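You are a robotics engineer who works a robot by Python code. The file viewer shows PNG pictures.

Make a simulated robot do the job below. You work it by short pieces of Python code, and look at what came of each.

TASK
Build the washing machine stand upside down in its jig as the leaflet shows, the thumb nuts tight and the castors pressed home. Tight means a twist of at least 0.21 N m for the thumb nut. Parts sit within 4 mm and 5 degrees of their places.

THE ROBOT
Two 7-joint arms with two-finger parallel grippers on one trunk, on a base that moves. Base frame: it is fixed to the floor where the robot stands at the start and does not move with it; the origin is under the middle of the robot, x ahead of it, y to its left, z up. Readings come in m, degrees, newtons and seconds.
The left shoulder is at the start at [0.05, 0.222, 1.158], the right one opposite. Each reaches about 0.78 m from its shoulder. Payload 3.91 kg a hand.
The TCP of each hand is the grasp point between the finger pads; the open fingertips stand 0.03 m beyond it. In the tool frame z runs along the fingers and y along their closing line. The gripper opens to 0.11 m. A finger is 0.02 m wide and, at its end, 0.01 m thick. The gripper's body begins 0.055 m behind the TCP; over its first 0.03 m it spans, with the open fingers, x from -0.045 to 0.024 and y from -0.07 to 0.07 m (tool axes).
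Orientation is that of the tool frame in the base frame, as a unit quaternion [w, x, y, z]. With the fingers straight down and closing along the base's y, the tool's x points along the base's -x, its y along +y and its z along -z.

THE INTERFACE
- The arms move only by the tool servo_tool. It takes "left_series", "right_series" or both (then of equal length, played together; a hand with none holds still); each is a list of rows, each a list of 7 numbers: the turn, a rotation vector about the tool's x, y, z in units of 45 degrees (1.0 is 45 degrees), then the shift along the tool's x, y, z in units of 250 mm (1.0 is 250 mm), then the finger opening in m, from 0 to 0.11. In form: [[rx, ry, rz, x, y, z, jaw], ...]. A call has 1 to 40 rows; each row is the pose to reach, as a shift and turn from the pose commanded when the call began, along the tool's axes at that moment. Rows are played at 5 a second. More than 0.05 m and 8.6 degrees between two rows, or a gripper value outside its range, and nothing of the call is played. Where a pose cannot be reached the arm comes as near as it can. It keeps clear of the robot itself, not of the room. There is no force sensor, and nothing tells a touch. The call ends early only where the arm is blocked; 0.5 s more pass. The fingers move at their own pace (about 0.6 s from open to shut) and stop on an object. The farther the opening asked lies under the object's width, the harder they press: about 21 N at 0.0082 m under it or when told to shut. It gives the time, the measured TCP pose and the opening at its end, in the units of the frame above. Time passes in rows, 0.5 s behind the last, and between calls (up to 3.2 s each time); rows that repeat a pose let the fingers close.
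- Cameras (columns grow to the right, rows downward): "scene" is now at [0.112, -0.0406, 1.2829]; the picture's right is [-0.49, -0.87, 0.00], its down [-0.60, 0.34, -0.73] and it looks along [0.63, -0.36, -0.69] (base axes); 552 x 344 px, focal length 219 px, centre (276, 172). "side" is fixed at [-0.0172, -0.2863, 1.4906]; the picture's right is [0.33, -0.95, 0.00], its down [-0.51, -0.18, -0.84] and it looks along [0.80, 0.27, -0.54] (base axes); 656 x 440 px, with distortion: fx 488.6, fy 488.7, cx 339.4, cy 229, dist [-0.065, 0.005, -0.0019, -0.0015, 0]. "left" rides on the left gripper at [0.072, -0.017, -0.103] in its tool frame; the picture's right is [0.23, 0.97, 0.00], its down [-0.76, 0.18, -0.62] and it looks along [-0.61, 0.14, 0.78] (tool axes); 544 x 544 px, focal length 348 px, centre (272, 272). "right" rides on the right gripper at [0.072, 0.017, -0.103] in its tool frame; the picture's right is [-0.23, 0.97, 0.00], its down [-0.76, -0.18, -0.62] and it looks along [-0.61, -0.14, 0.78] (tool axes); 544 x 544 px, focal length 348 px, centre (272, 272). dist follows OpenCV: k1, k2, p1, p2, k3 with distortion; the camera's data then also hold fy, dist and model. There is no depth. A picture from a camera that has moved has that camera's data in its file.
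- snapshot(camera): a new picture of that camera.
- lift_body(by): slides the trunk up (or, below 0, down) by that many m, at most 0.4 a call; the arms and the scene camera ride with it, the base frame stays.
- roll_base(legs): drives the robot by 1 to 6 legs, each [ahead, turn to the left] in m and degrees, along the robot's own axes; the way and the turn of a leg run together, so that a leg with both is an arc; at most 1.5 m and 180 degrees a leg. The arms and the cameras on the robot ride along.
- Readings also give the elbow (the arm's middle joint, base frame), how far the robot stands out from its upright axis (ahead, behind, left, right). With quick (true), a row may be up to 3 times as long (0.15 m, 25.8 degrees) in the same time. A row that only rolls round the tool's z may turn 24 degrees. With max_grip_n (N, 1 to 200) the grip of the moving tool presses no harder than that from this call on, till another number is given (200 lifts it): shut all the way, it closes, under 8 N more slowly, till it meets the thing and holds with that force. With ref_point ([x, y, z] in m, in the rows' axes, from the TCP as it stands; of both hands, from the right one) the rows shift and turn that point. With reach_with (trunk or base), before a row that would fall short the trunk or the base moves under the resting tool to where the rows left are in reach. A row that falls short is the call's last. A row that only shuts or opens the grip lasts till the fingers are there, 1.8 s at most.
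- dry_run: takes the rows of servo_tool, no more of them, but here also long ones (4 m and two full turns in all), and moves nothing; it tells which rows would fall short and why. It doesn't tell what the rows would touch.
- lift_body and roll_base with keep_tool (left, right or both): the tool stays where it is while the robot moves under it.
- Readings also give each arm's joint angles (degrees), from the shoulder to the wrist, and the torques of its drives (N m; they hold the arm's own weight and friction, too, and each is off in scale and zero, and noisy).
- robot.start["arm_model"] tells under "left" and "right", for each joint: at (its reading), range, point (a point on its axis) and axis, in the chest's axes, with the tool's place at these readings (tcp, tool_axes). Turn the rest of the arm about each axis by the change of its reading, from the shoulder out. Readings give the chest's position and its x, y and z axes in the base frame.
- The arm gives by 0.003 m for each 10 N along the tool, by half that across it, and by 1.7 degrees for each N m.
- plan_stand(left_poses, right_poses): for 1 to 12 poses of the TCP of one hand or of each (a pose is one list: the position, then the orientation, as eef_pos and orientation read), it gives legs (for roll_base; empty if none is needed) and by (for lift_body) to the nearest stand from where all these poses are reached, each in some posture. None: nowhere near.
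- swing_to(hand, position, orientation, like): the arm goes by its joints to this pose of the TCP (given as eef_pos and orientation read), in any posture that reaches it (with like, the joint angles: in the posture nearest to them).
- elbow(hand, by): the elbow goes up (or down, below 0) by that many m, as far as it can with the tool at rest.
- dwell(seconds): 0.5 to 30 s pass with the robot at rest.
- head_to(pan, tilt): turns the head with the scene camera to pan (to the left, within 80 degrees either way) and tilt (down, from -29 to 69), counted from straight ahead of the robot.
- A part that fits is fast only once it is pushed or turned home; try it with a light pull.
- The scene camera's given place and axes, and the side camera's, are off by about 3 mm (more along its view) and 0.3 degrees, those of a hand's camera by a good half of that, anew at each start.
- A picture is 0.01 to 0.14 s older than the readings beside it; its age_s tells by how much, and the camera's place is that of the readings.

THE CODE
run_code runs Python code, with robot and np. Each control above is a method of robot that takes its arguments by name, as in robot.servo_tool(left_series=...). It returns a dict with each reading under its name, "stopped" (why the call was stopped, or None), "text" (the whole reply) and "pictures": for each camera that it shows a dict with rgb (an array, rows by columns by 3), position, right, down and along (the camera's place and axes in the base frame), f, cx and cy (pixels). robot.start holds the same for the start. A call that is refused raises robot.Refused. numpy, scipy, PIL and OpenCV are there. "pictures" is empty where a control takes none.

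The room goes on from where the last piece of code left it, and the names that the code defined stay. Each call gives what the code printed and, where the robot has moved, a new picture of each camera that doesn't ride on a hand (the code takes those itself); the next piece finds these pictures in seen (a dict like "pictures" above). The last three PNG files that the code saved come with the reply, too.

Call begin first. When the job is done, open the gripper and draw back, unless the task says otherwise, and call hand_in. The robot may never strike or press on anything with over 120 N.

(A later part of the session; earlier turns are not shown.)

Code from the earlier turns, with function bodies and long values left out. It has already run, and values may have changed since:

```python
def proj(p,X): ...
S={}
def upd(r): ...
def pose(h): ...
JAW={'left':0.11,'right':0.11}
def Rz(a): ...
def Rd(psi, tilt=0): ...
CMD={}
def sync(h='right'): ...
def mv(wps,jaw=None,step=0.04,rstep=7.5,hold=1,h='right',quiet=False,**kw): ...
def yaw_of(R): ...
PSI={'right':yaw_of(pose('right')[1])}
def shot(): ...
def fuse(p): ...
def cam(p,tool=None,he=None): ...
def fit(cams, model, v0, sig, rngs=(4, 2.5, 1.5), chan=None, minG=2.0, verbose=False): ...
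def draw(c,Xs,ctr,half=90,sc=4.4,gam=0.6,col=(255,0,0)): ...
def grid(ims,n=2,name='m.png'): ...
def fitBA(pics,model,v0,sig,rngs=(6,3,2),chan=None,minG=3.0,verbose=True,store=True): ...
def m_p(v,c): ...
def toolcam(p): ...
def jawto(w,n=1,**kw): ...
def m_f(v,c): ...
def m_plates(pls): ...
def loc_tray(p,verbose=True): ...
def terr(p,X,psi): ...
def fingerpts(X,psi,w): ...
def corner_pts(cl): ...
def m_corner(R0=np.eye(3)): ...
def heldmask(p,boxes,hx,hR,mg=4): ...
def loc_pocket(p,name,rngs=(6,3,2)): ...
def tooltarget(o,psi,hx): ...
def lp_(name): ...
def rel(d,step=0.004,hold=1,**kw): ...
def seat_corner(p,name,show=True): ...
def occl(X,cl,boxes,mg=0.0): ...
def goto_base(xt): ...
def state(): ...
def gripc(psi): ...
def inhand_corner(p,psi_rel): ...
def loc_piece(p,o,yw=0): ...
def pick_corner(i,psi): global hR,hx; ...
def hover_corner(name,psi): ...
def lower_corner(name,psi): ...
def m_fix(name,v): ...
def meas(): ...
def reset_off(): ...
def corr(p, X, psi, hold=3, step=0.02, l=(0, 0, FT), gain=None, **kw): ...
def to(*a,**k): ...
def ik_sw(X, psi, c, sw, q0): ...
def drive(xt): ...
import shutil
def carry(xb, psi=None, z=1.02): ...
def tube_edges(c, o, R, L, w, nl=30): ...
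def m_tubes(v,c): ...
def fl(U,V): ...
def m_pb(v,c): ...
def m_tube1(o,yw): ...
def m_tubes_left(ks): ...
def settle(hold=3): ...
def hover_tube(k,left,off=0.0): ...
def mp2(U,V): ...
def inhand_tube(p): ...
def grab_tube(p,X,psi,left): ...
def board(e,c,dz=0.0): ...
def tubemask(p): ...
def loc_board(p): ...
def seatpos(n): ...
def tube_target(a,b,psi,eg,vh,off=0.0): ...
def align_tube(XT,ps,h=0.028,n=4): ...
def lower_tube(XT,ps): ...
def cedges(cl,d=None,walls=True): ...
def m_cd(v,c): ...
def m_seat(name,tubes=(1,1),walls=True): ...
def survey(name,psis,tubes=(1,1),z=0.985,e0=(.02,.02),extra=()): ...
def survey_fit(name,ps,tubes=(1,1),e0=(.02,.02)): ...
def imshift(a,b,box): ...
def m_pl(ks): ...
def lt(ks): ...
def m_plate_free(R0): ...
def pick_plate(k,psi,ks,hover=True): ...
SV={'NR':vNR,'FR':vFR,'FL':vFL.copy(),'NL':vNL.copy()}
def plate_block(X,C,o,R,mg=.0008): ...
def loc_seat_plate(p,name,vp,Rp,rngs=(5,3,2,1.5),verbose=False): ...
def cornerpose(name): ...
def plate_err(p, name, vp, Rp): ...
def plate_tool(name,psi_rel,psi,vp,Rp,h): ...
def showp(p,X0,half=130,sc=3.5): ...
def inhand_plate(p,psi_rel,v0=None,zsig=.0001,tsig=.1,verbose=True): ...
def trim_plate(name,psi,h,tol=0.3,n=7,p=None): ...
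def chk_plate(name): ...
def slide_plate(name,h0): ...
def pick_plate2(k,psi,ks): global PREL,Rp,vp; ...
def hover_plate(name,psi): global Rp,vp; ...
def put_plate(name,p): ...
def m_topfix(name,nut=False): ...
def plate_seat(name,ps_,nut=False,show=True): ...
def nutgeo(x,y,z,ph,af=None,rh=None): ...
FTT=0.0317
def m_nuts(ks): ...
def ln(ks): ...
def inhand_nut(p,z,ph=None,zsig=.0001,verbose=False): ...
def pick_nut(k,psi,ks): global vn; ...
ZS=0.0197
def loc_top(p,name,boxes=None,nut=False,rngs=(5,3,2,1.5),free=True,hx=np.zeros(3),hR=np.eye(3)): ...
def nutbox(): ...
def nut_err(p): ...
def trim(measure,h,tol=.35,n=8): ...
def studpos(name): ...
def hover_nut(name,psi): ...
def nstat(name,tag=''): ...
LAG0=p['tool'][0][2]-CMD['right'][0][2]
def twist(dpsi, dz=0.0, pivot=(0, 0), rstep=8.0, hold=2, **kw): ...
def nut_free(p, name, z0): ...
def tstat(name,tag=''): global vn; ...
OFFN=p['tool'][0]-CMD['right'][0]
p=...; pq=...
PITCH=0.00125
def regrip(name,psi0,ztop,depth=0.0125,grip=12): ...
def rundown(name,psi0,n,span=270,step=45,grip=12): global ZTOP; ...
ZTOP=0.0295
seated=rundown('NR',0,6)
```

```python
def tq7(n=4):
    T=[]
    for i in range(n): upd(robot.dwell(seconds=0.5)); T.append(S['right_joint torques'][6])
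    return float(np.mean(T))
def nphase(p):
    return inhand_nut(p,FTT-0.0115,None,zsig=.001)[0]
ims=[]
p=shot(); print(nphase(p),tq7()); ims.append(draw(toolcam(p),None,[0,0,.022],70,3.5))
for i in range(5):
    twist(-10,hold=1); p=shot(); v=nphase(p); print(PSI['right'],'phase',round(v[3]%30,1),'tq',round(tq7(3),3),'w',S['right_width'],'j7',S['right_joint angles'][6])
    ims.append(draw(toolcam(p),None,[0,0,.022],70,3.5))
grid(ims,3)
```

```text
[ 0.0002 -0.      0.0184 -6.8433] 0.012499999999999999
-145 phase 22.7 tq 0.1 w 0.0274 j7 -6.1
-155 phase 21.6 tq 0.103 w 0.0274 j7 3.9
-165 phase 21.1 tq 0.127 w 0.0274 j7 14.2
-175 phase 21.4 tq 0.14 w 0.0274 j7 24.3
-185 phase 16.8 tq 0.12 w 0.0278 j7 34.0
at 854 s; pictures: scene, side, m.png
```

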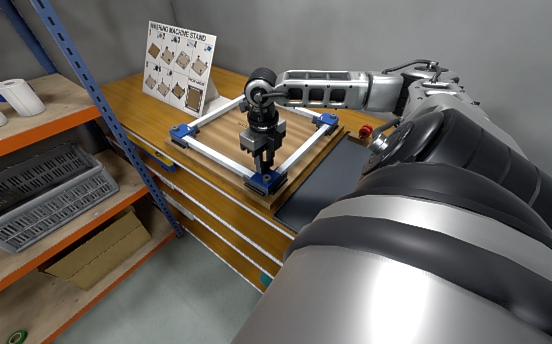

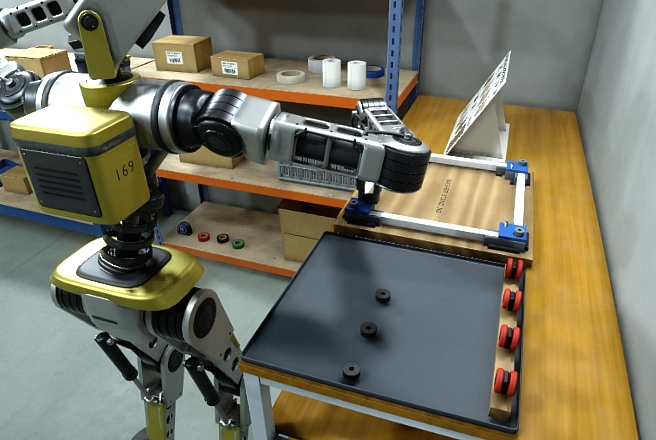

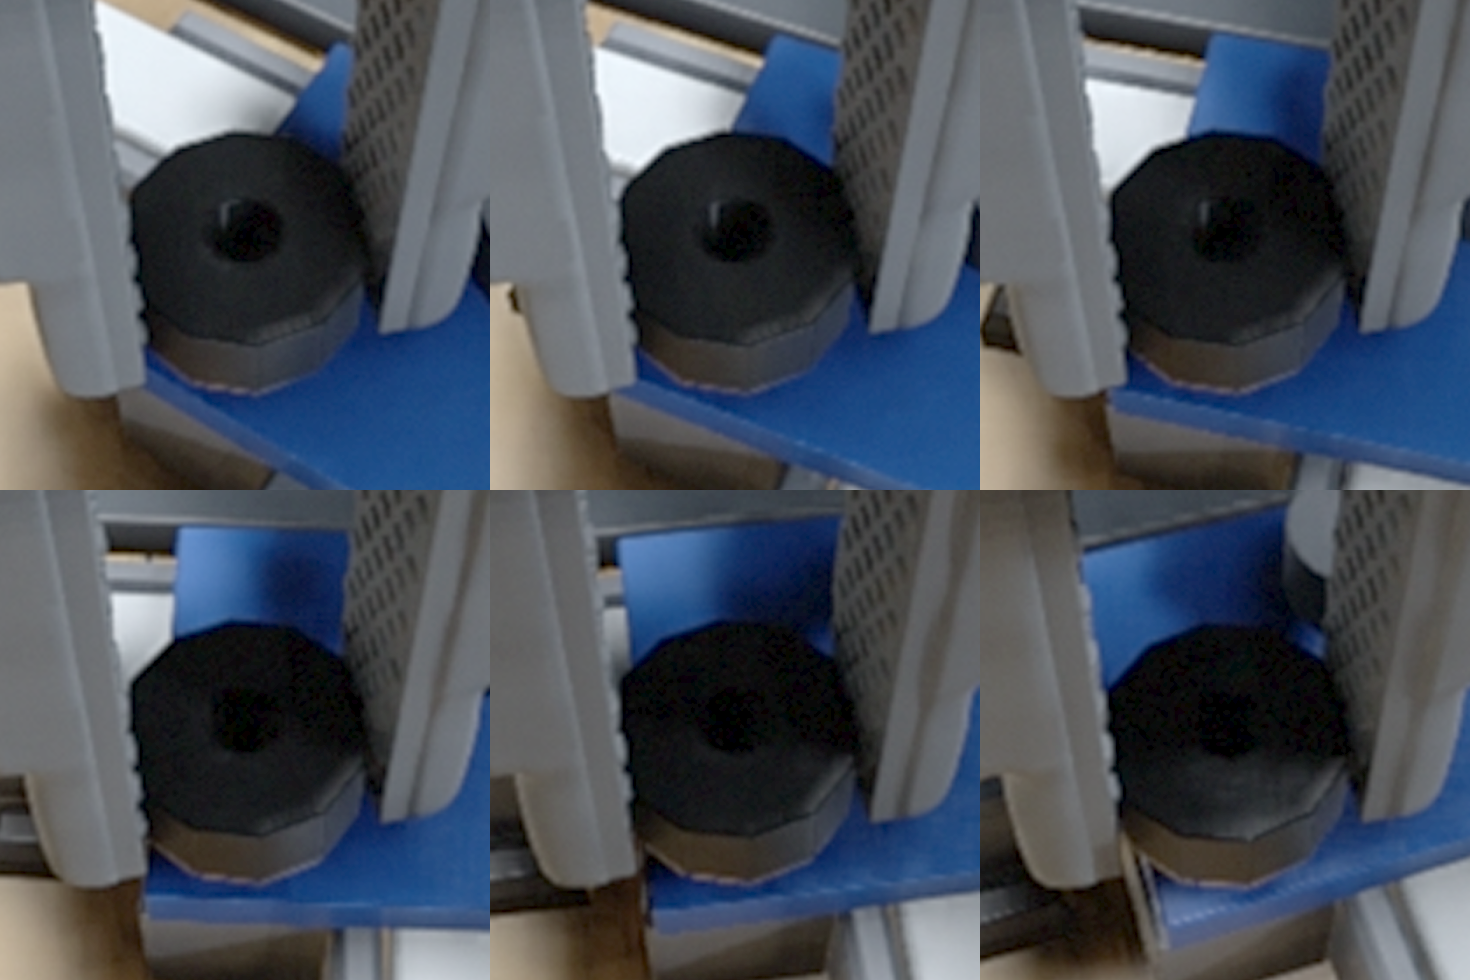

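```python
jawto(0.0,3,max_grip_n=200); print(S['right_width'])
ims=[]
p=shot(); print(nphase(p))
for i in range(6):
    twist(-14,hold=0); t0_=S['right_joint torques'][6]; p=shot(); v=nphase(p); ye=yaw_of(fuse(p)[1]@CMD['right'][1].T@Rd(0))
    print(PSI['right'],'phase',round(v[3]%30,1),'z',round(v[2]*1000,1),'tq',t0_,round(tq7(2),3),'w',S['right_width'],'j7',S['right_joint angles'][6],'yaw lag',round(ye,2))
    ims.append(draw(toolcam(p),None,[0,0,.022],70,3.5))
    if t0_>0.4: break
grid(ims,3)
```

```text
0.0276
[-0.0001 -0.0001  0.0194 17.5944]
-199 phase 17.3 z 19.3 tq 0.34 0.17 w 0.0276 j7 47.9 yaw lag 0.6
-213 phase 18.0 z 19.1 tq 0.41 0.175 w 0.0276 j7 61.7 yaw lag 0.86
at 858 s; pictures: scene, side, m.png
```

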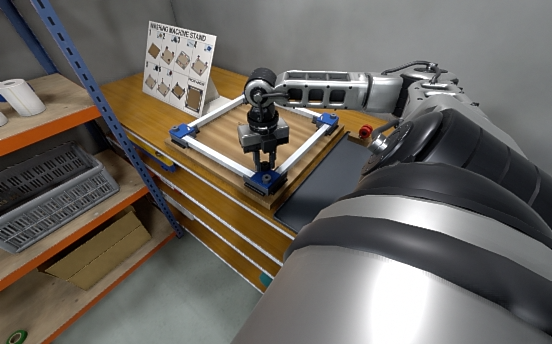

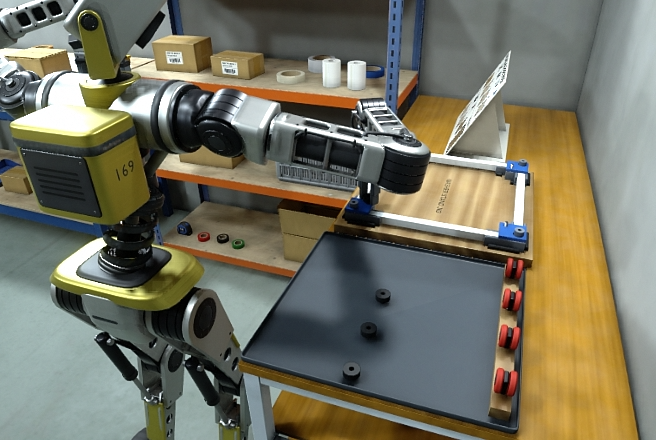

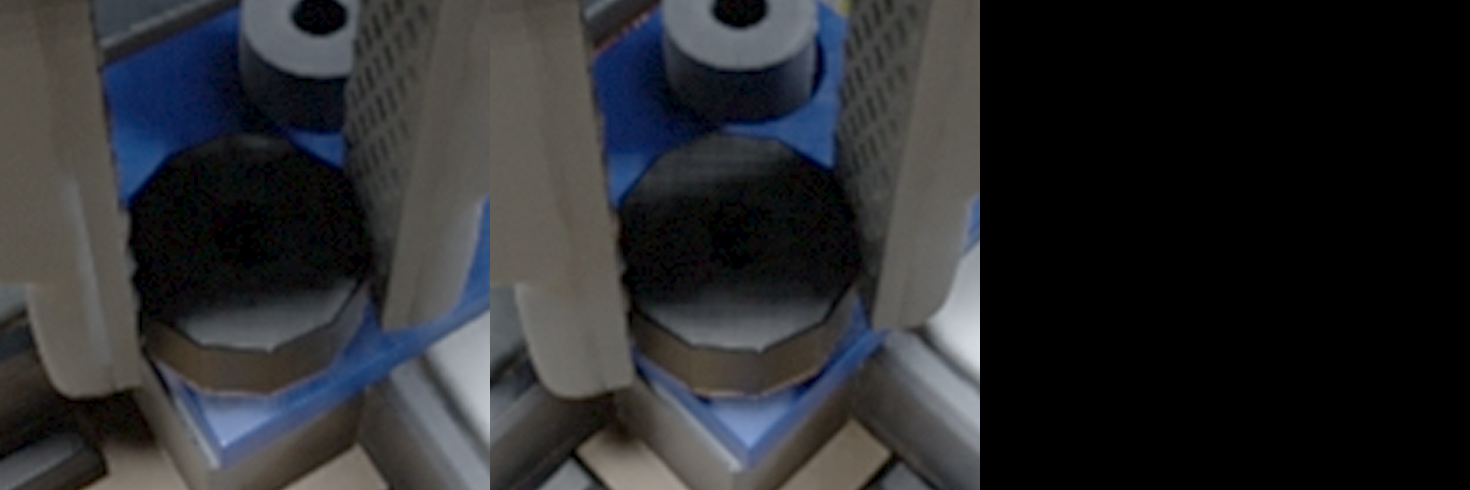

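```python
ims=[]
for i in range(4):
    twist(-12,hold=0); t0_=S['right_joint torques'][6]; p=shot(); v=nphase(p); ye=yaw_of(fuse(p)[1]@CMD['right'][1].T@Rd(0))
    print(PSI['right'],'phase',round(v[3]%30,1),'z',round(v[2]*1000,1),'tq',t0_,round(tq7(2),3),'w',S['right_width'],'j7',S['right_joint angles'][6],'yaw lag',round(ye,2))
    ims.append(draw(toolcam(p),None,[0,0,.022],70,3.5))
    if t0_>0.5 or abs(v[3]%30-17.7)>4: break
grid(ims,3)
```

```text
-225 phase 10.8 z 18.8 tq 0.36 0.195 w 0.0282 j7 73.8 yaw lag 0.71
at 860 s; pictures: scene, side, m.png
```

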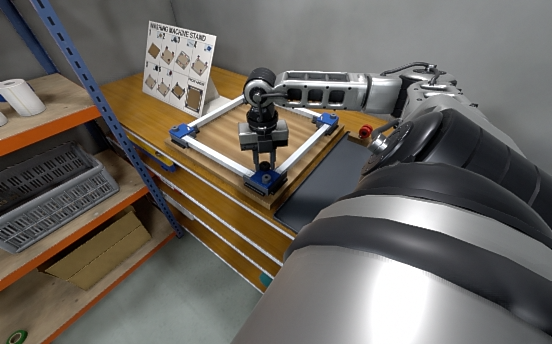

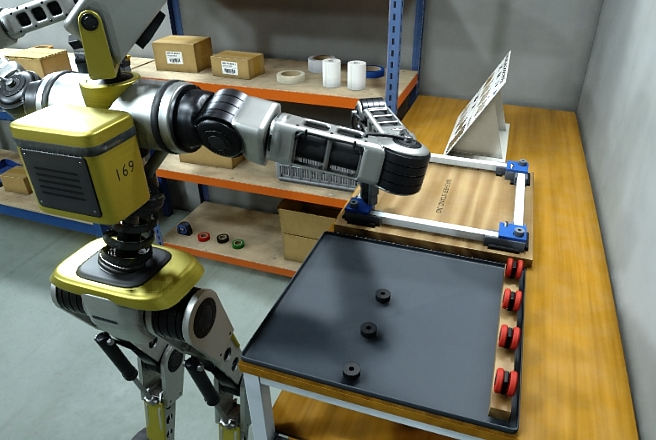

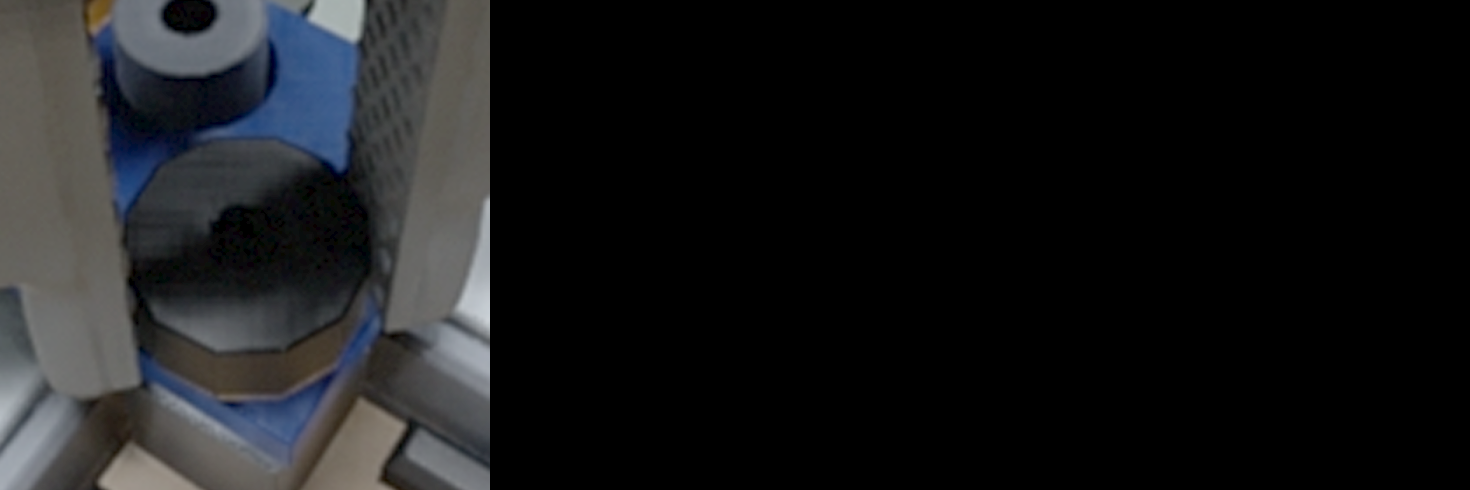

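```python
jawto(0.036,2); rel([0,0,.022],step=.008)
twist(60,rstep=20)
for st in (-12,-12,-12,-12,-12):
    twist(st,hold=0); t0_=S['right_joint torques'][6]; j0=S['right_joint angles'][6]; p=shot(); ye=yaw_of(fuse(p)[1]@CMD['right'][1].T@Rd(0))
    print(PSI['right'],'tq',t0_,round(tq7(3),3),'j7',j0,S['right_joint angles'][6],'yaw lag',round(ye,2))
```

```text
-177 tq 0.01 -0.03 j7 26.3 26.2 yaw lag 0.29
-189 tq -0.01 -0.027 j7 38.3 38.1 yaw lag 0.17
-201 tq 0.0 -0.02 j7 50.2 50.1 yaw lag 0.37
-213 tq 0.01 -0.007 j7 62.6 62.4 yaw lag 0.11
-225 tq 0.03 -0.02 j7 74.5 74.3 yaw lag 0.09
at 874 s; pictures: scene, side
```

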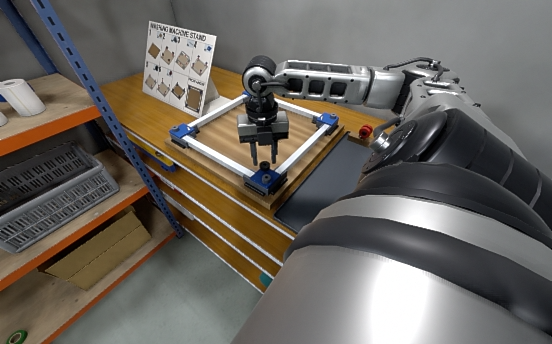

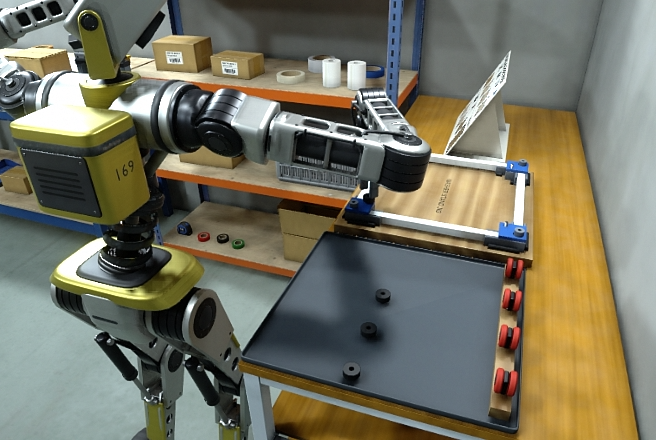

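```python
def tighten(name,nmax=8,st=12,lim=0.55):
    p=shot(); v=nphase(p); ph=v[3]; slip=0; T=[]
    for i in range(nmax):
        twist(-st,hold=0); t0_=S['right_joint torques'][6]; p=shot(); v=nphase(p); ye=yaw_of(fuse(p)[1]@CMD['right'][1].T@Rd(0))
        d=(ph-v[3]+10)%30-10; ph=v[3]; T.append(t0_)
        print('  ',PSI['right'],'slip',round(d,1),'tq',t0_,'w',S['right_width'],'j7',S['right_joint angles'][6],'yaw lag',round(ye,2))
        slip=slip+1 if (d>0.5*st and t0_>0.28) else 0
        if t0_>lim or slip>=2: break
    return T
zt,ph,pq=regrip('NR',0,0.027,depth=0.014,grip=200); print(S['right_width'])
T=tighten('NR',6)
```

```text
regrip: nut top 27.47 phase 4.7 off [-1.1  0.8 -0.5]
0.0284
   -12 slip 10.0 tq 0.07 w 0.0289 j7 -139.0 yaw lag 0.52
   -24 slip 11.3 tq 0.16 w 0.0284 j7 -127.0 yaw lag 0.35
   -36 slip 10.9 tq 0.23 w 0.0272 j7 -115.0 yaw lag 0.54
   -48 slip 4.4 tq 0.45 w 0.0273 j7 -103.2 yaw lag 0.95
   -60 slip 1.8 tq 0.39 w 0.0277 j7 -91.1 yaw lag 0.57
   -72 slip 9.3 tq 0.17 w 0.0286 j7 -79.1 yaw lag 0.56
at 888 s; pictures: scene, side
```

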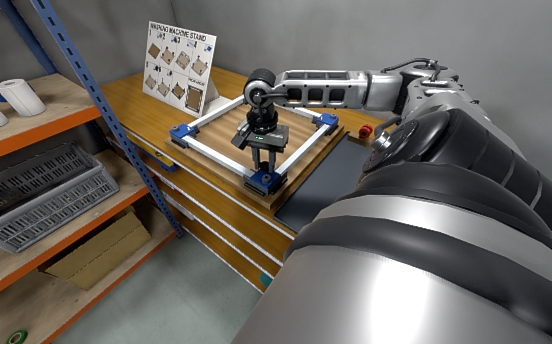

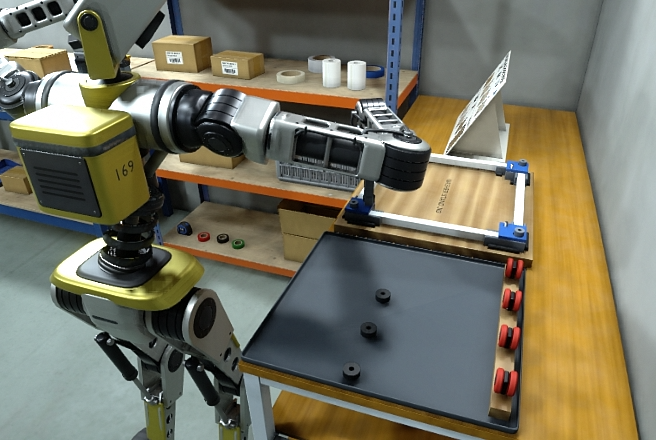

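```python
NUTREC={}
def nut_survey(name,psis):
    s=studpos(name); ps_=[]
    for psi in psis:
        to([s[0],s[1],0.985],psi,jaw=0.07,hold=3); ps_.append(shot())
    m=m_topfix(name,0.028); o,Rc=cornerpose(name); ms=m_seat(name)
    def f(v,c):
        sv=SV[name].copy(); sv[:4]+=v[:4]
        X,T,vis,_=ms(sv,c); vis=m(None,c)[2]
        X2,T2=nutgeo(s[0]+v[4],s[1]+v[5],o[2]+v[6],v[7])
        return np.vstack([X,X2]),np.vstack([T,T2]),np.r_[vis,np.ones(64,bool)],None
    best=None
    for ph0 in (0,10,20):
        v=fitBA(ps_,f,[0,0,0,0,0,0,.027,ph0],[.0006,.0006,.0003,.5,.001,.001,.002,6],(4,2.5,1.5),None,2.5,False)
        M=fitBA.last[0]; sc=np.mean([np.minimum(np.abs(((proj(cam(q),f(v,cam(q))[0])-k[0])*k[1]).sum(1))[-64:][k[2][-64:]],1).mean() for q,k in zip(ps_,M)])
        if best is None or sc<best[0]: best=(sc,v)
    v=best[1]; SV[name][:2]+=v[:2]; SV[name][3]+=v[3]
    print(name,'corner now',(SV[name][:2]*1000).round(2),SV[name][3].round(2),'dz',round(v[2]*1000,2),'nut d',(v[4:6]*1000).round(2),'top',round(v[6]*1000,2),'phase',round(v[7]%30,1))
    NUTREC[name]=(v[6],v[7]%30)
    grid([draw(cam(q),None,s,100,2.8) for q in ps_],len(ps_))
jawto(0.036,2); rel([0,0,.03],step=.008)
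nut_survey('NR',(-90,-180)); shutil.copy('m.png','n.png')
carry(0.40,-135)
pick_nut(1,-135,[1,2,3])
```

```text
NR corner now [0.67 0.38] -0.89 dz 0.16 nut d [ 0.77 -0.14] top 28.12 phase 9.7
base [ 0.3941  0.3757 -0.5   ]
q [22.3, 98.5, -47.0, 104.5, -88.2, 64.3, -36.2] elbow [ 0.44 -0.15  1.23]
(array([ 2.78, -0.83,  0.19]), array([-0.09,  0.04, -0.07])) (np.int64(64), np.float64(0.2730934718334085))
(array([-0.67,  0.31, -0.24]), array([-0.1 , -0.05, -0.02]))
(array([-0.61,  0.24,  0.63]), array([-0.1 , -0.04, -0.05]))
at grip (array([-0.55, -0.53, -0.27]), array([-0.07, -0.03, -0.04]))
width 0.0291
in hand [ 0.41 -0.12 14.07] -0.8 0.0291
at 911 s; pictures: scene, side, n.png, m.png
```

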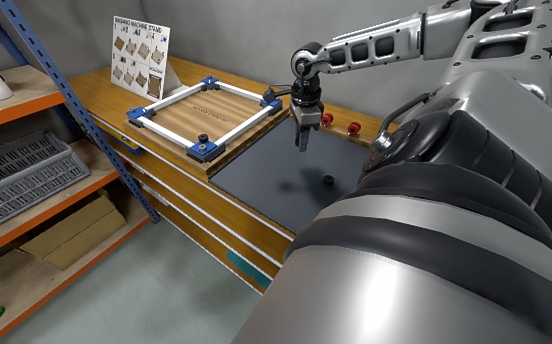

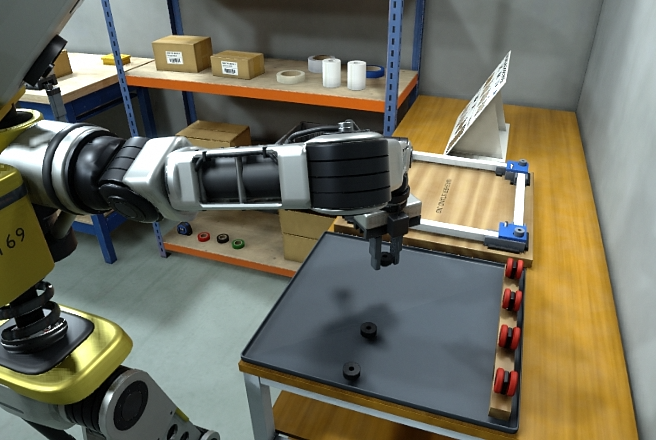

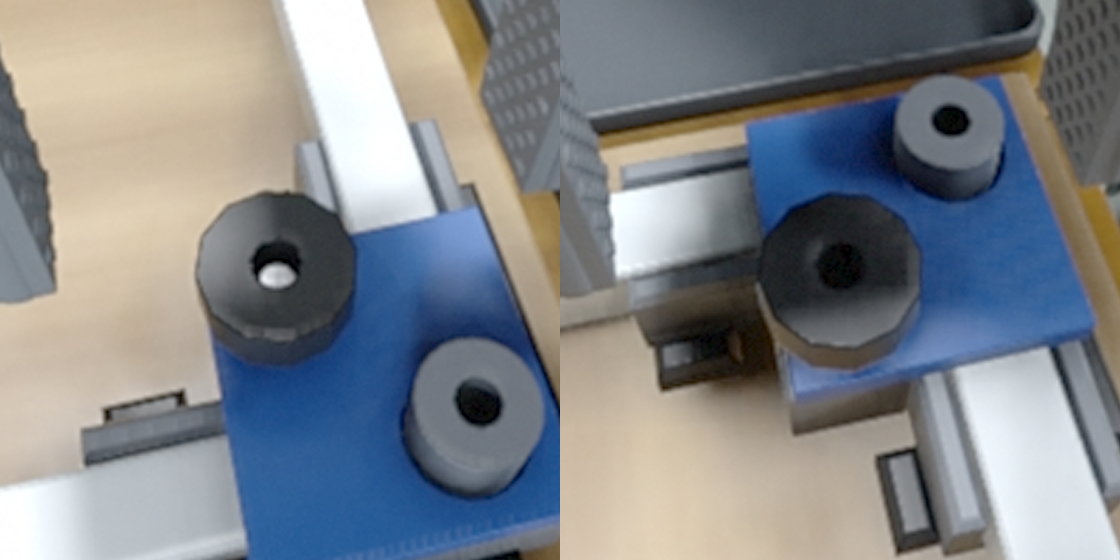

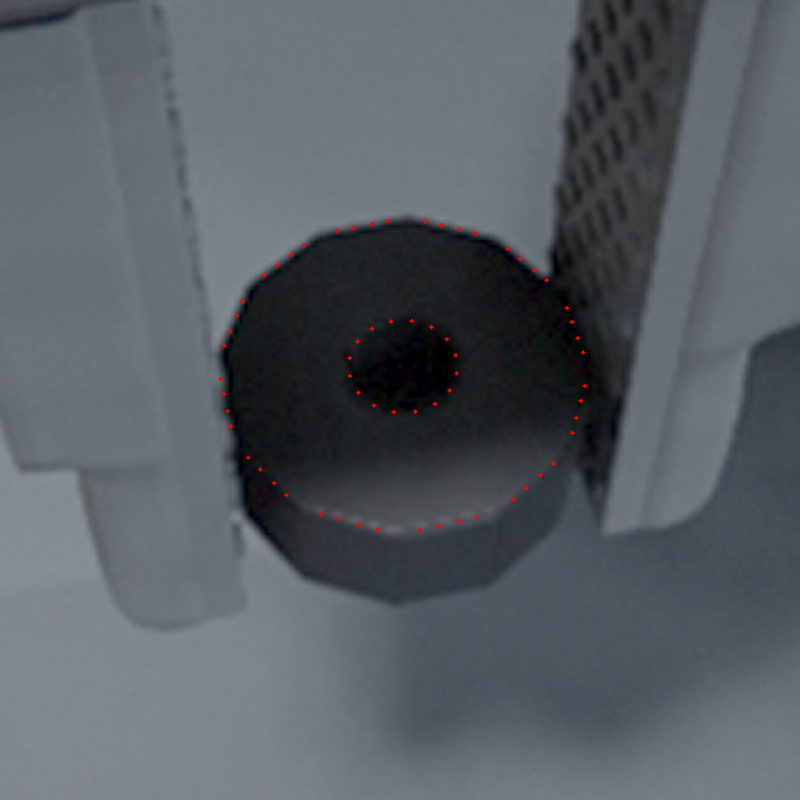

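```python
def hover_nut(name,psi):
    XT=studpos(name)-Rd(psi)@(vn[:3]+[0,0,.0176])
    to(XT+[0,0,.06],psi,step=.03); state(); to(XT+[0,0,.012],psi,step=.012); settle()
    def ms():
        p=loc_top(shot(),name,nutbox()); return p,nut_err(p)
    p,e=ms(); print(e); assert np.abs(e-[0,0,12]).max()<5
    corr(p,XT+[0,0,.003],psi,step=.004)
    p,e,ok=trim(ms,.003,tol=.55)
    grid([showp(p,XT+[0,0,-.03],130,3)],1); return p,e,ok
def start_nut(name,psi,psi_end):
    global OFFN,ZTOP
    p,e,ok=hover_nut(name,psi); assert np.hypot(*e[:2])<0.9
    lag0=p['tool'][0][2]-CMD['right'][0][2]; OFFN=p['tool'][0]-CMD['right'][0]
    for d in (.0045,.003,.002,.002):
        rel([0,0,-d],hold=2,step=.002); p,e=nstat(name)
        if p['tool'][0][2]-CMD['right'][0][2]-lag0>0.0016: break
    if e[2]>-4: print('NOT ON'); rel([0,0,.008]); return False
    twist(psi_end-psi,-.0002,vn[:2]); p,e=nstat(name,PSI['right'])
    lag=p['tool'][0][2]-CMD['right'][0][2]-lag0
    rel([0,0,max(lag,.0012)],hold=1); jawto(0.035,2); ZTOP=0.0197+e[2]*1e-3+0.018
    return True
carry(0.76,-225)
ok=start_nut('FR',-285,-360); print(ok,ZTOP); state()
```

```text
base [ 0.7616  0.368  -0.1   ]
q [21.7, 109.8, -54.9, 65.1, -58.2, 71.2, 61.5] elbow [ 0.79 -0.14  1.28]
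[ 0.1752  1.8429 12.1803]
   [-0.13 -0.76  3.7 ] 123 0.23
   [-0.53  0.37  2.62] 121 0.24
   [ 0.49 -0.1   2.65] 120 0.22
 nut vs stud top [ 0.6  -0.02 -1.44] lag z 0.56 inhand d [-0.16  0.02  0.01] -0.0 tq [-2.92, -0.06, -0.01, 0.02] w 0.0291
 nut vs stud top [ 0.49  0.12 -4.21] lag z 0.79 inhand d [-0.12  0.04 -0.01] 1.0 tq [-2.83, -0.08, 0.0, -0.01] w 0.0291
 nut vs stud top [ 0.14  0.28 -5.37] lag z 1.62 inhand d [-0.18  0.03  0.02] 1.8 tq [-2.7, -0.01, -0.02, -0.02] w 0.0291
  err [0.5 2.2 3.9] [0.09 0.07 0.05]
 nut vs stud top [ 0.14  0.28 -5.36] lag z 3.64 inhand d [-0.18  0.02  0.02] 0.5 tq [-2.44, -0.02, -0.1, 0.0] w 0.0291
-360 nut vs stud top [ 0.59 -0.36 -6.26] lag z 2.93 inhand d [ 0.04  0.09 -0.09] 1.0 tq [-2.63, -0.07, -0.03, 0.02] w 0.0291
True 0.031436178859788375
q [12.8, 104.8, -55.8, 63.2, -53.9, 61.7, 134.7] elbow [ 0.81 -0.14  1.26]
at 934 s; pictures: scene, side, m.png
```

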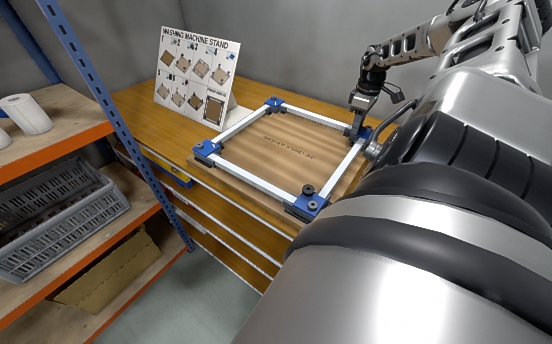

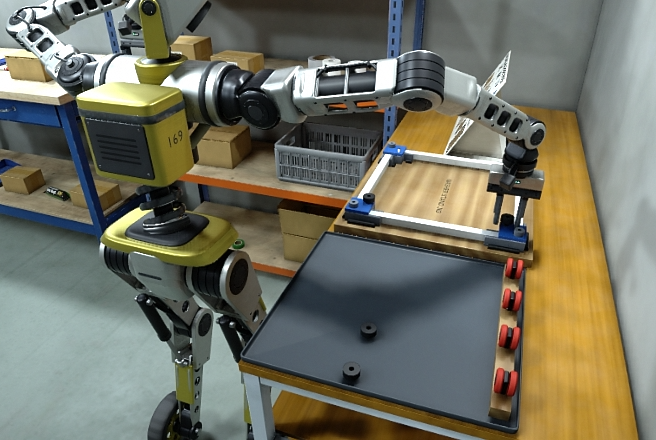

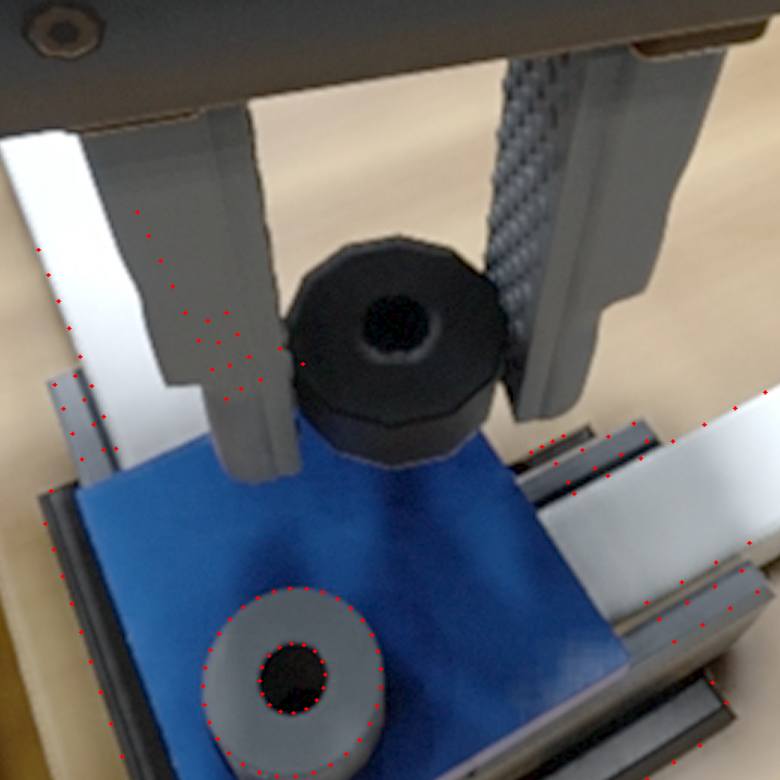

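```python
def screw(name,psi0,span=270,nmax=9):
    global ZTOP
    peak=0; hits=0; fine=False
    for s_ in range(nmax):
        zt,ph,pq=regrip(name,psi0,ZTOP,depth=0.0135,grip=200); assert 0.026<S['right_width']<0.032
        ZTOP=max(0.5*(ZTOP+zt),0.027); T=[]; done=0; php=None
        while done<span-1:
            st=min(span-done,12 if fine else (45 if ZTOP>0.0288 else 30))
            if fine and php is None: php=nphase(shot())[3]
            twist(-st,0 if fine else -PITCH*st/360,hold=0); done+=st; tq=S['right_joint torques'][6]; T.append(tq)
            if not fine:
                ZTOP-=PITCH*st/360
                if tq>0.16 or (len(T)>1 and min(T[-2:])>0.11): fine=True; print('  torques',T,'w',S['right_width'],'-> fine')
                continue
            p=shot(); v=nphase(p); ye=yaw_of(fuse(p)[1]@CMD['right'][1].T@Rd(0)); d=(php-v[3]+10)%30-10; php=v[3]
            print('  ',PSI['right'],'slip',round(d,1),'tq',tq,'w',S['right_width'],'yaw lag',round(ye,2))
            peak=max(peak,tq); hits+=tq>=0.36
            if hits>=3 or tq>0.5 or (hits>=2 and d>6):
                jawto(0.034,2); rel([0,0,.03],step=.008); return peak
        if not fine: print('  torques',T,'w',S['right_width'])
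        jawto(0.035,2)
    rel([0,0,.03],step=.008); return -peak
pk=screw('FR',-90); print('peak',pk)
```

```text
regrip: nut top 33.1 phase 29.5 off [-0.1  1.8  1. ]
  torques [0.07, -0.01, 0.02, 0.05, 0.03, 0.09] w 0.0289
regrip: nut top 32.67 phase 1.8 off [-0.5  1.5  0.6]
  torques [0.03, 0.04, 0.01, 0.05, 0.05, 0.03] w 0.0287
regrip: nut top 31.41 phase 0.1 off [-1.   0.9  0.4]
  torques [0.05, 0.05, 0.04, -0.08, 0.05, 0.04] w 0.0289
regrip: nut top 30.42 phase 30.0 off [-0.5  1.4  0.1]
  torques [0.05, 0.07, 0.06, 0.04, 0.04, 0.04] w 0.029
regrip: nut top 29.77 phase 0.1 off [-1.2  1.3 -0.6]
  torques [0.0, 0.01, 0.06, 0.04, 0.09, 0.11] w 0.0288
regrip: nut top 28.63 phase 0.2 off [-0.8  2.  -1.2]
  torques [0.14, 0.25] w 0.0288 -> fine
   -162 slip 8.3 tq 0.19 w 0.0288 yaw lag 0.16
   -174 slip 12.1 tq 0.22 w 0.0271 yaw lag 0.13
   -186 slip 0.5 tq 0.29 w 0.027 yaw lag 0.43
   -198 slip 0.0 tq 0.32 w 0.027 yaw lag 0.6
   -210 slip 0.9 tq 0.34 w 0.027 yaw lag 0.56
   -222 slip 0.5 tq 0.43 w 0.027 yaw lag 0.85
   -234 slip 0.7 tq 0.45 w 0.0271 yaw lag 0.66
   -246 slip -0.6 tq 0.5 w 0.0271 yaw lag 0.77
peak 0.5
at 1039 s; pictures: scene, side
```

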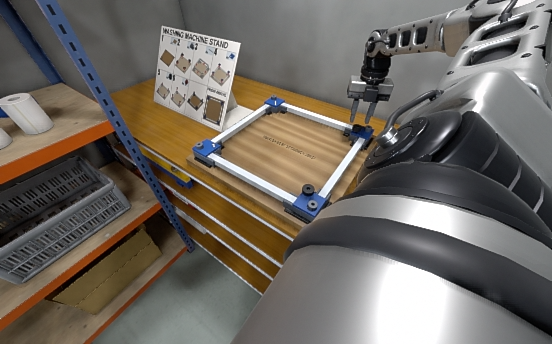

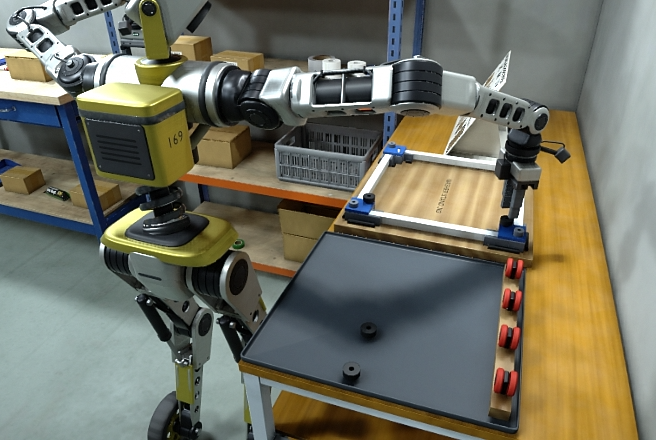

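```python
nut_survey('FR',(-270,-180)); shutil.copy('m.png','n.png')
carry(0.30,-135)
pick_nut(2,-135,[2,3])
carry(1.03,-225)
to([1.24,-0.345,1.02],-225,hold=0)
ok=start_nut('FL',-225,-360); print(ok,ZTOP); state()
```

```text
FR corner now [-0.45  1.22] -1.01 dz 0.11 nut d [0.55 0.27] top 27.8 phase 17.5
base [ 0.2978  0.3728 -0.6   ]
q [30.5, 97.8, -54.5, 104.6, -89.4, 65.4, -36.5] elbow [ 0.34 -0.15  1.22]
(array([-0.1 , -1.76, -0.09]), array([-0.11, -0.07,  0.15])) (np.int64(62), np.float64(0.24823616721883807))
(array([-0.02,  0.78, -0.44]), array([-0.08, -0.  ,  0.19]))
(array([-0.37,  0.55,  0.87]), array([-0.13, -0.04,  0.19]))
at grip (array([-0.73,  0.36, -0.42]), array([-0.11, -0.04,  0.21]))
width 0.0292
in hand [-0.08 -0.17 14.05] 0.5 0.0292
base [ 1.0295  0.369  -0.3   ]
q [30.9, 96.0, -41.2, 57.4, -80.3, 84.2, 8.0] elbow [ 1.09 -0.15  1.23]
[ 0.1671  1.3395 12.069 ]
   [-0.28 -0.46  2.3 ] 110 0.24
 nut vs stud top [ 0.14 -0.46 -1.97] lag z -0.4 inhand d [-0.25  0.09 -0.03] -0.4 tq [-1.73, -0.04, -0.02, -0.04] w 0.0292
 nut vs stud top [ 0.04  0.11 -5.16] lag z -0.59 inhand d [-0.27  0.1  -0.02] -0.1 tq [-1.95, -0.21, -0.01, 0.02] w 0.0292
 nut vs stud top [ 0.05  0.14 -5.29] lag z 1.28 inhand d [-0.28  0.1  -0.02] -0.5 tq [-1.47, -0.12, 0.0, 0.03] w 0.0292
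-360 nut vs stud top [-0.47 -1.78 -5.49] lag z 1.28 inhand d [-0.15  0.27 -0.06] -0.8 tq [-1.95, -0.14, 0.25, 0.04] w 0.0292
True 0.032213838507115275
q [24.3, 92.0, -44.5, 54.4, -76.3, 75.0, 141.5] elbow [ 1.1  -0.15  1.2 ]
at 1087 s; pictures: scene, side, n.png, m.png
```

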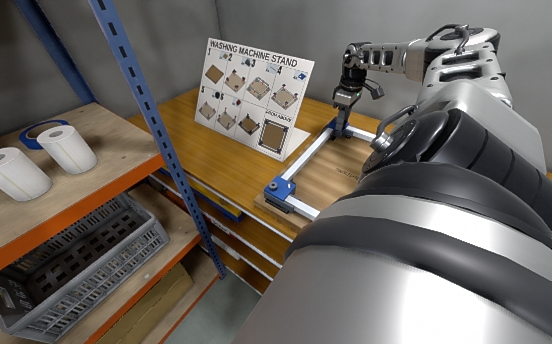

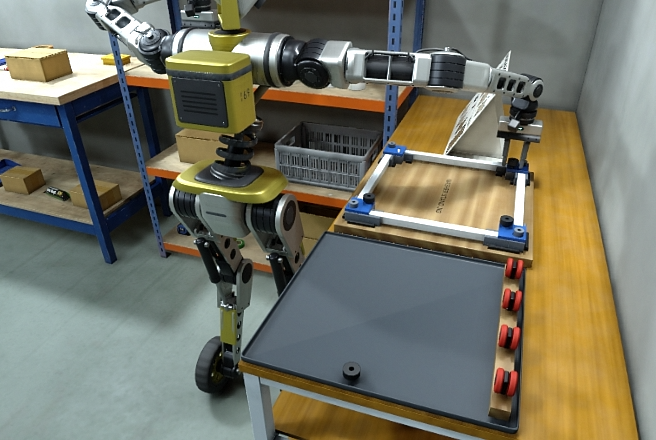

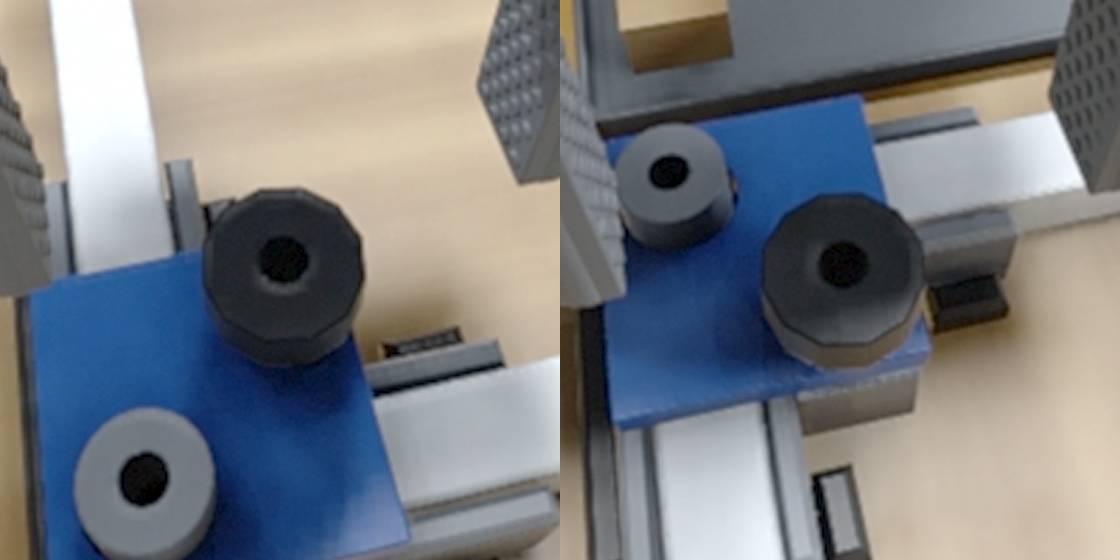

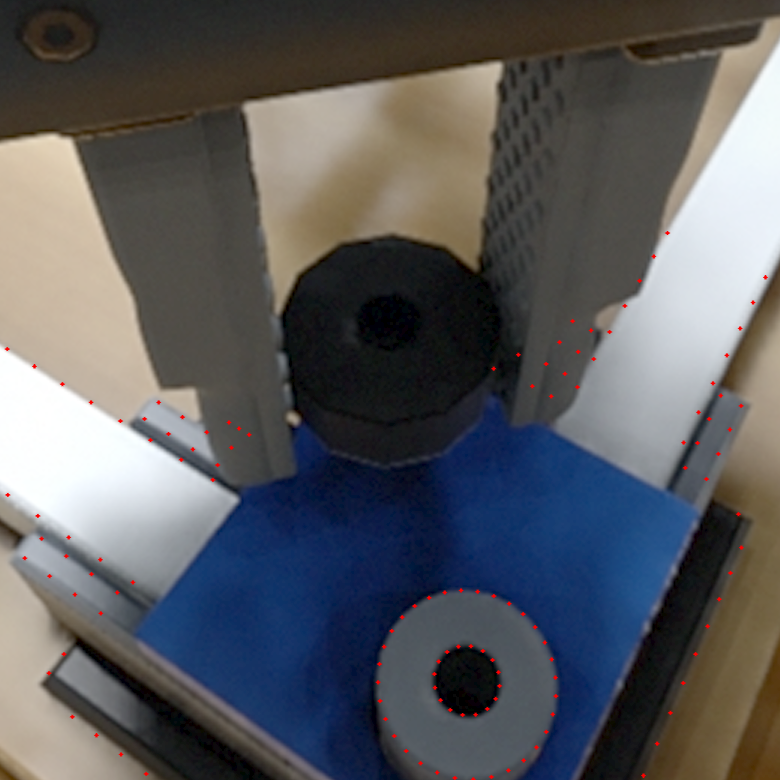

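```python
pk=screw('FL',-180,span=180,nmax=13); print('peak',pk); state()
```

```text
regrip: nut top 32.08 phase 0.3 off [ 0.3  2.  -1.1]
  torques [0.03, 0.05, 0.06, 0.07] w 0.029
regrip: nut top 31.53 phase 29.8 off [ 0.4  1.4 -1.4]
  torques [0.03, 0.07, 0.03, 0.03] w 0.0292
regrip: nut top 30.4 phase 28.7 off [ 0.4  1.6 -1.7]
  torques [0.06, 0.02, -0.05, 0.04] w 0.0289
regrip: nut top 29.53 phase 29.8 off [ 0.3  1.4 -1.3]
  torques [0.07, 0.04, 0.03, 0.06] w 0.0291
regrip: nut top 29.45 phase 29.0 off [-0.2  1.5 -1.6]
  torques [0.09, 0.04, 0.06, 0.01] w 0.0289
regrip: nut top 28.58 phase 0.4 off [-0.3  2.  -2.4]
  torques [0.03, 0.02, -0.05, 0.07, 0.05, 0.06] w 0.0287
regrip: nut top 27.96 phase 0.4 off [-0.8  1.2 -2.2]
  torques [0.03, 0.02, 0.03, 0.06, 0.03, 0.07] w 0.0291
regrip: nut top 26.74 phase 0.1 off [-0.5  1.9 -2.7]
  torques [0.1, 0.16, 0.16] w 0.0289 -> fine
   -282 slip 10.9 tq 0.16 w 0.0272 yaw lag 0.45
   -294 slip 1.0 tq 0.22 w 0.0271 yaw lag 0.57
   -306 slip 0.6 tq 0.29 w 0.0271 yaw lag 0.35
   -318 slip 0.9 tq 0.31 w 0.0271 yaw lag 0.52
   -330 slip 0.4 tq 0.33 w 0.0271 yaw lag 0.81
   -342 slip 0.9 tq 0.43 w 0.0271 yaw lag 0.52
   -354 slip -0.0 tq 0.48 w 0.0271 yaw lag 0.79
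   -360 slip 0.8 tq 0.5 w 0.0272 yaw lag 0.72
peak 0.5
q [12.2, 95.7, -32.4, 55.9, -73.8, 77.0, 141.7] elbow [ 1.09 -0.15  1.22]
at 1200 s; pictures: scene, side
```

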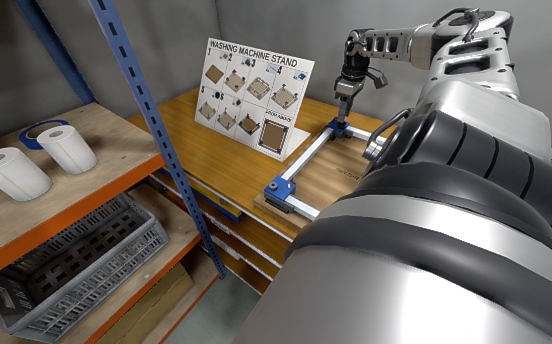

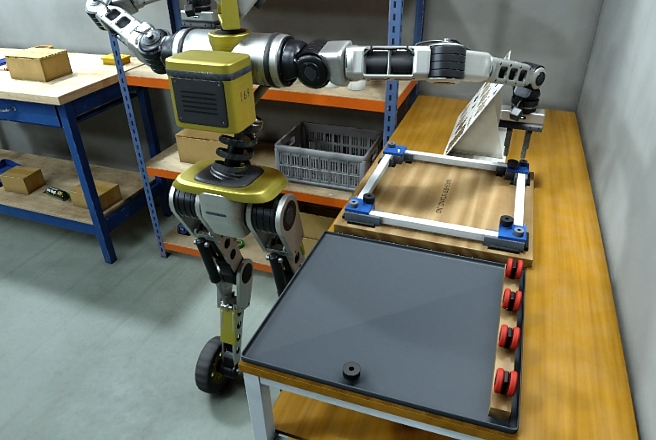

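```python
print(pose('right')[0]-CMD['right'][0]); sync()
nut_survey('FL',(-330,-270,-200)); shutil.copy('m.png','n.png')
to([1.24,-0.345,1.02],-225,hold=0)
carry(0.20,-135)
pick_nut(3,-135,[3])
carry(0.94,-135)
to([1.25,-0.03,1.02],-135,hold=0)
ok=start_nut('NL',-135,-270); print(ok,ZTOP); state()
```

```text
[-0.001   0.001  -0.0027]
FL corner now [ 0.12 -0.39] -0.86 dz 0.14 nut d [ 0.46 -0.45] top 27.83 phase 25.4
base [0.1988 0.3727 0.9   ]
q [22.1, 101.7, -50.9, 105.3, -85.9, 60.1, -37.2] elbow [ 0.25 -0.14  1.25]
(array([-0.43, -0.15,  0.81]), array([0.3 , 0.09, 0.03])) (np.int64(64), np.float64(0.26050041521352124))
(array([ 0.01, -0.1 , -0.45]), array([ 0.27,  0.06, -0.03]))
(array([ 0.31, -1.98,  2.48]), array([0.24, 0.34, 0.01]))
  err [-1.1 -1.7  9.4] [0.25 0.6  0.03]
at grip (array([ 0.28, -1.86,  6.24]), array([0.24, 0.6 , 0.  ]))
width 0.0302
in hand [ 2.89  1.58 14.16] -1.7 0.0299
base [ 0.955  0.374 -0.   ]
q [23.7, 81.3, -19.4, 117.4, -94.9, 97.7, -14.9] elbow [ 1.04 -0.14  1.16]
[-0.756   2.8516 11.7077]
   [ 0.11 -0.02  4.49] 111 0.14
   [ 0.72 -0.2   4.44] 112 0.14
   [ 0.53 -0.22  3.87] 112 0.15
  err [0.6 0.9 6.9] [-0.08 -0.41  0.18]
 nut vs stud top [ 0.41 -0.19  3.23] lag z 7.34 inhand d [-0.97 -1.49  0.02] -1.0 tq [-0.51, -0.28, -0.24, 0.01] w 0.0289
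NOT ON
False 0.02673501499082053
q [17.0, 80.9, -23.2, 115.9, -100.3, 88.5, -15.9] elbow [ 1.04 -0.14  1.15]
at 1248 s; pictures: scene, side, n.png, m.png
```

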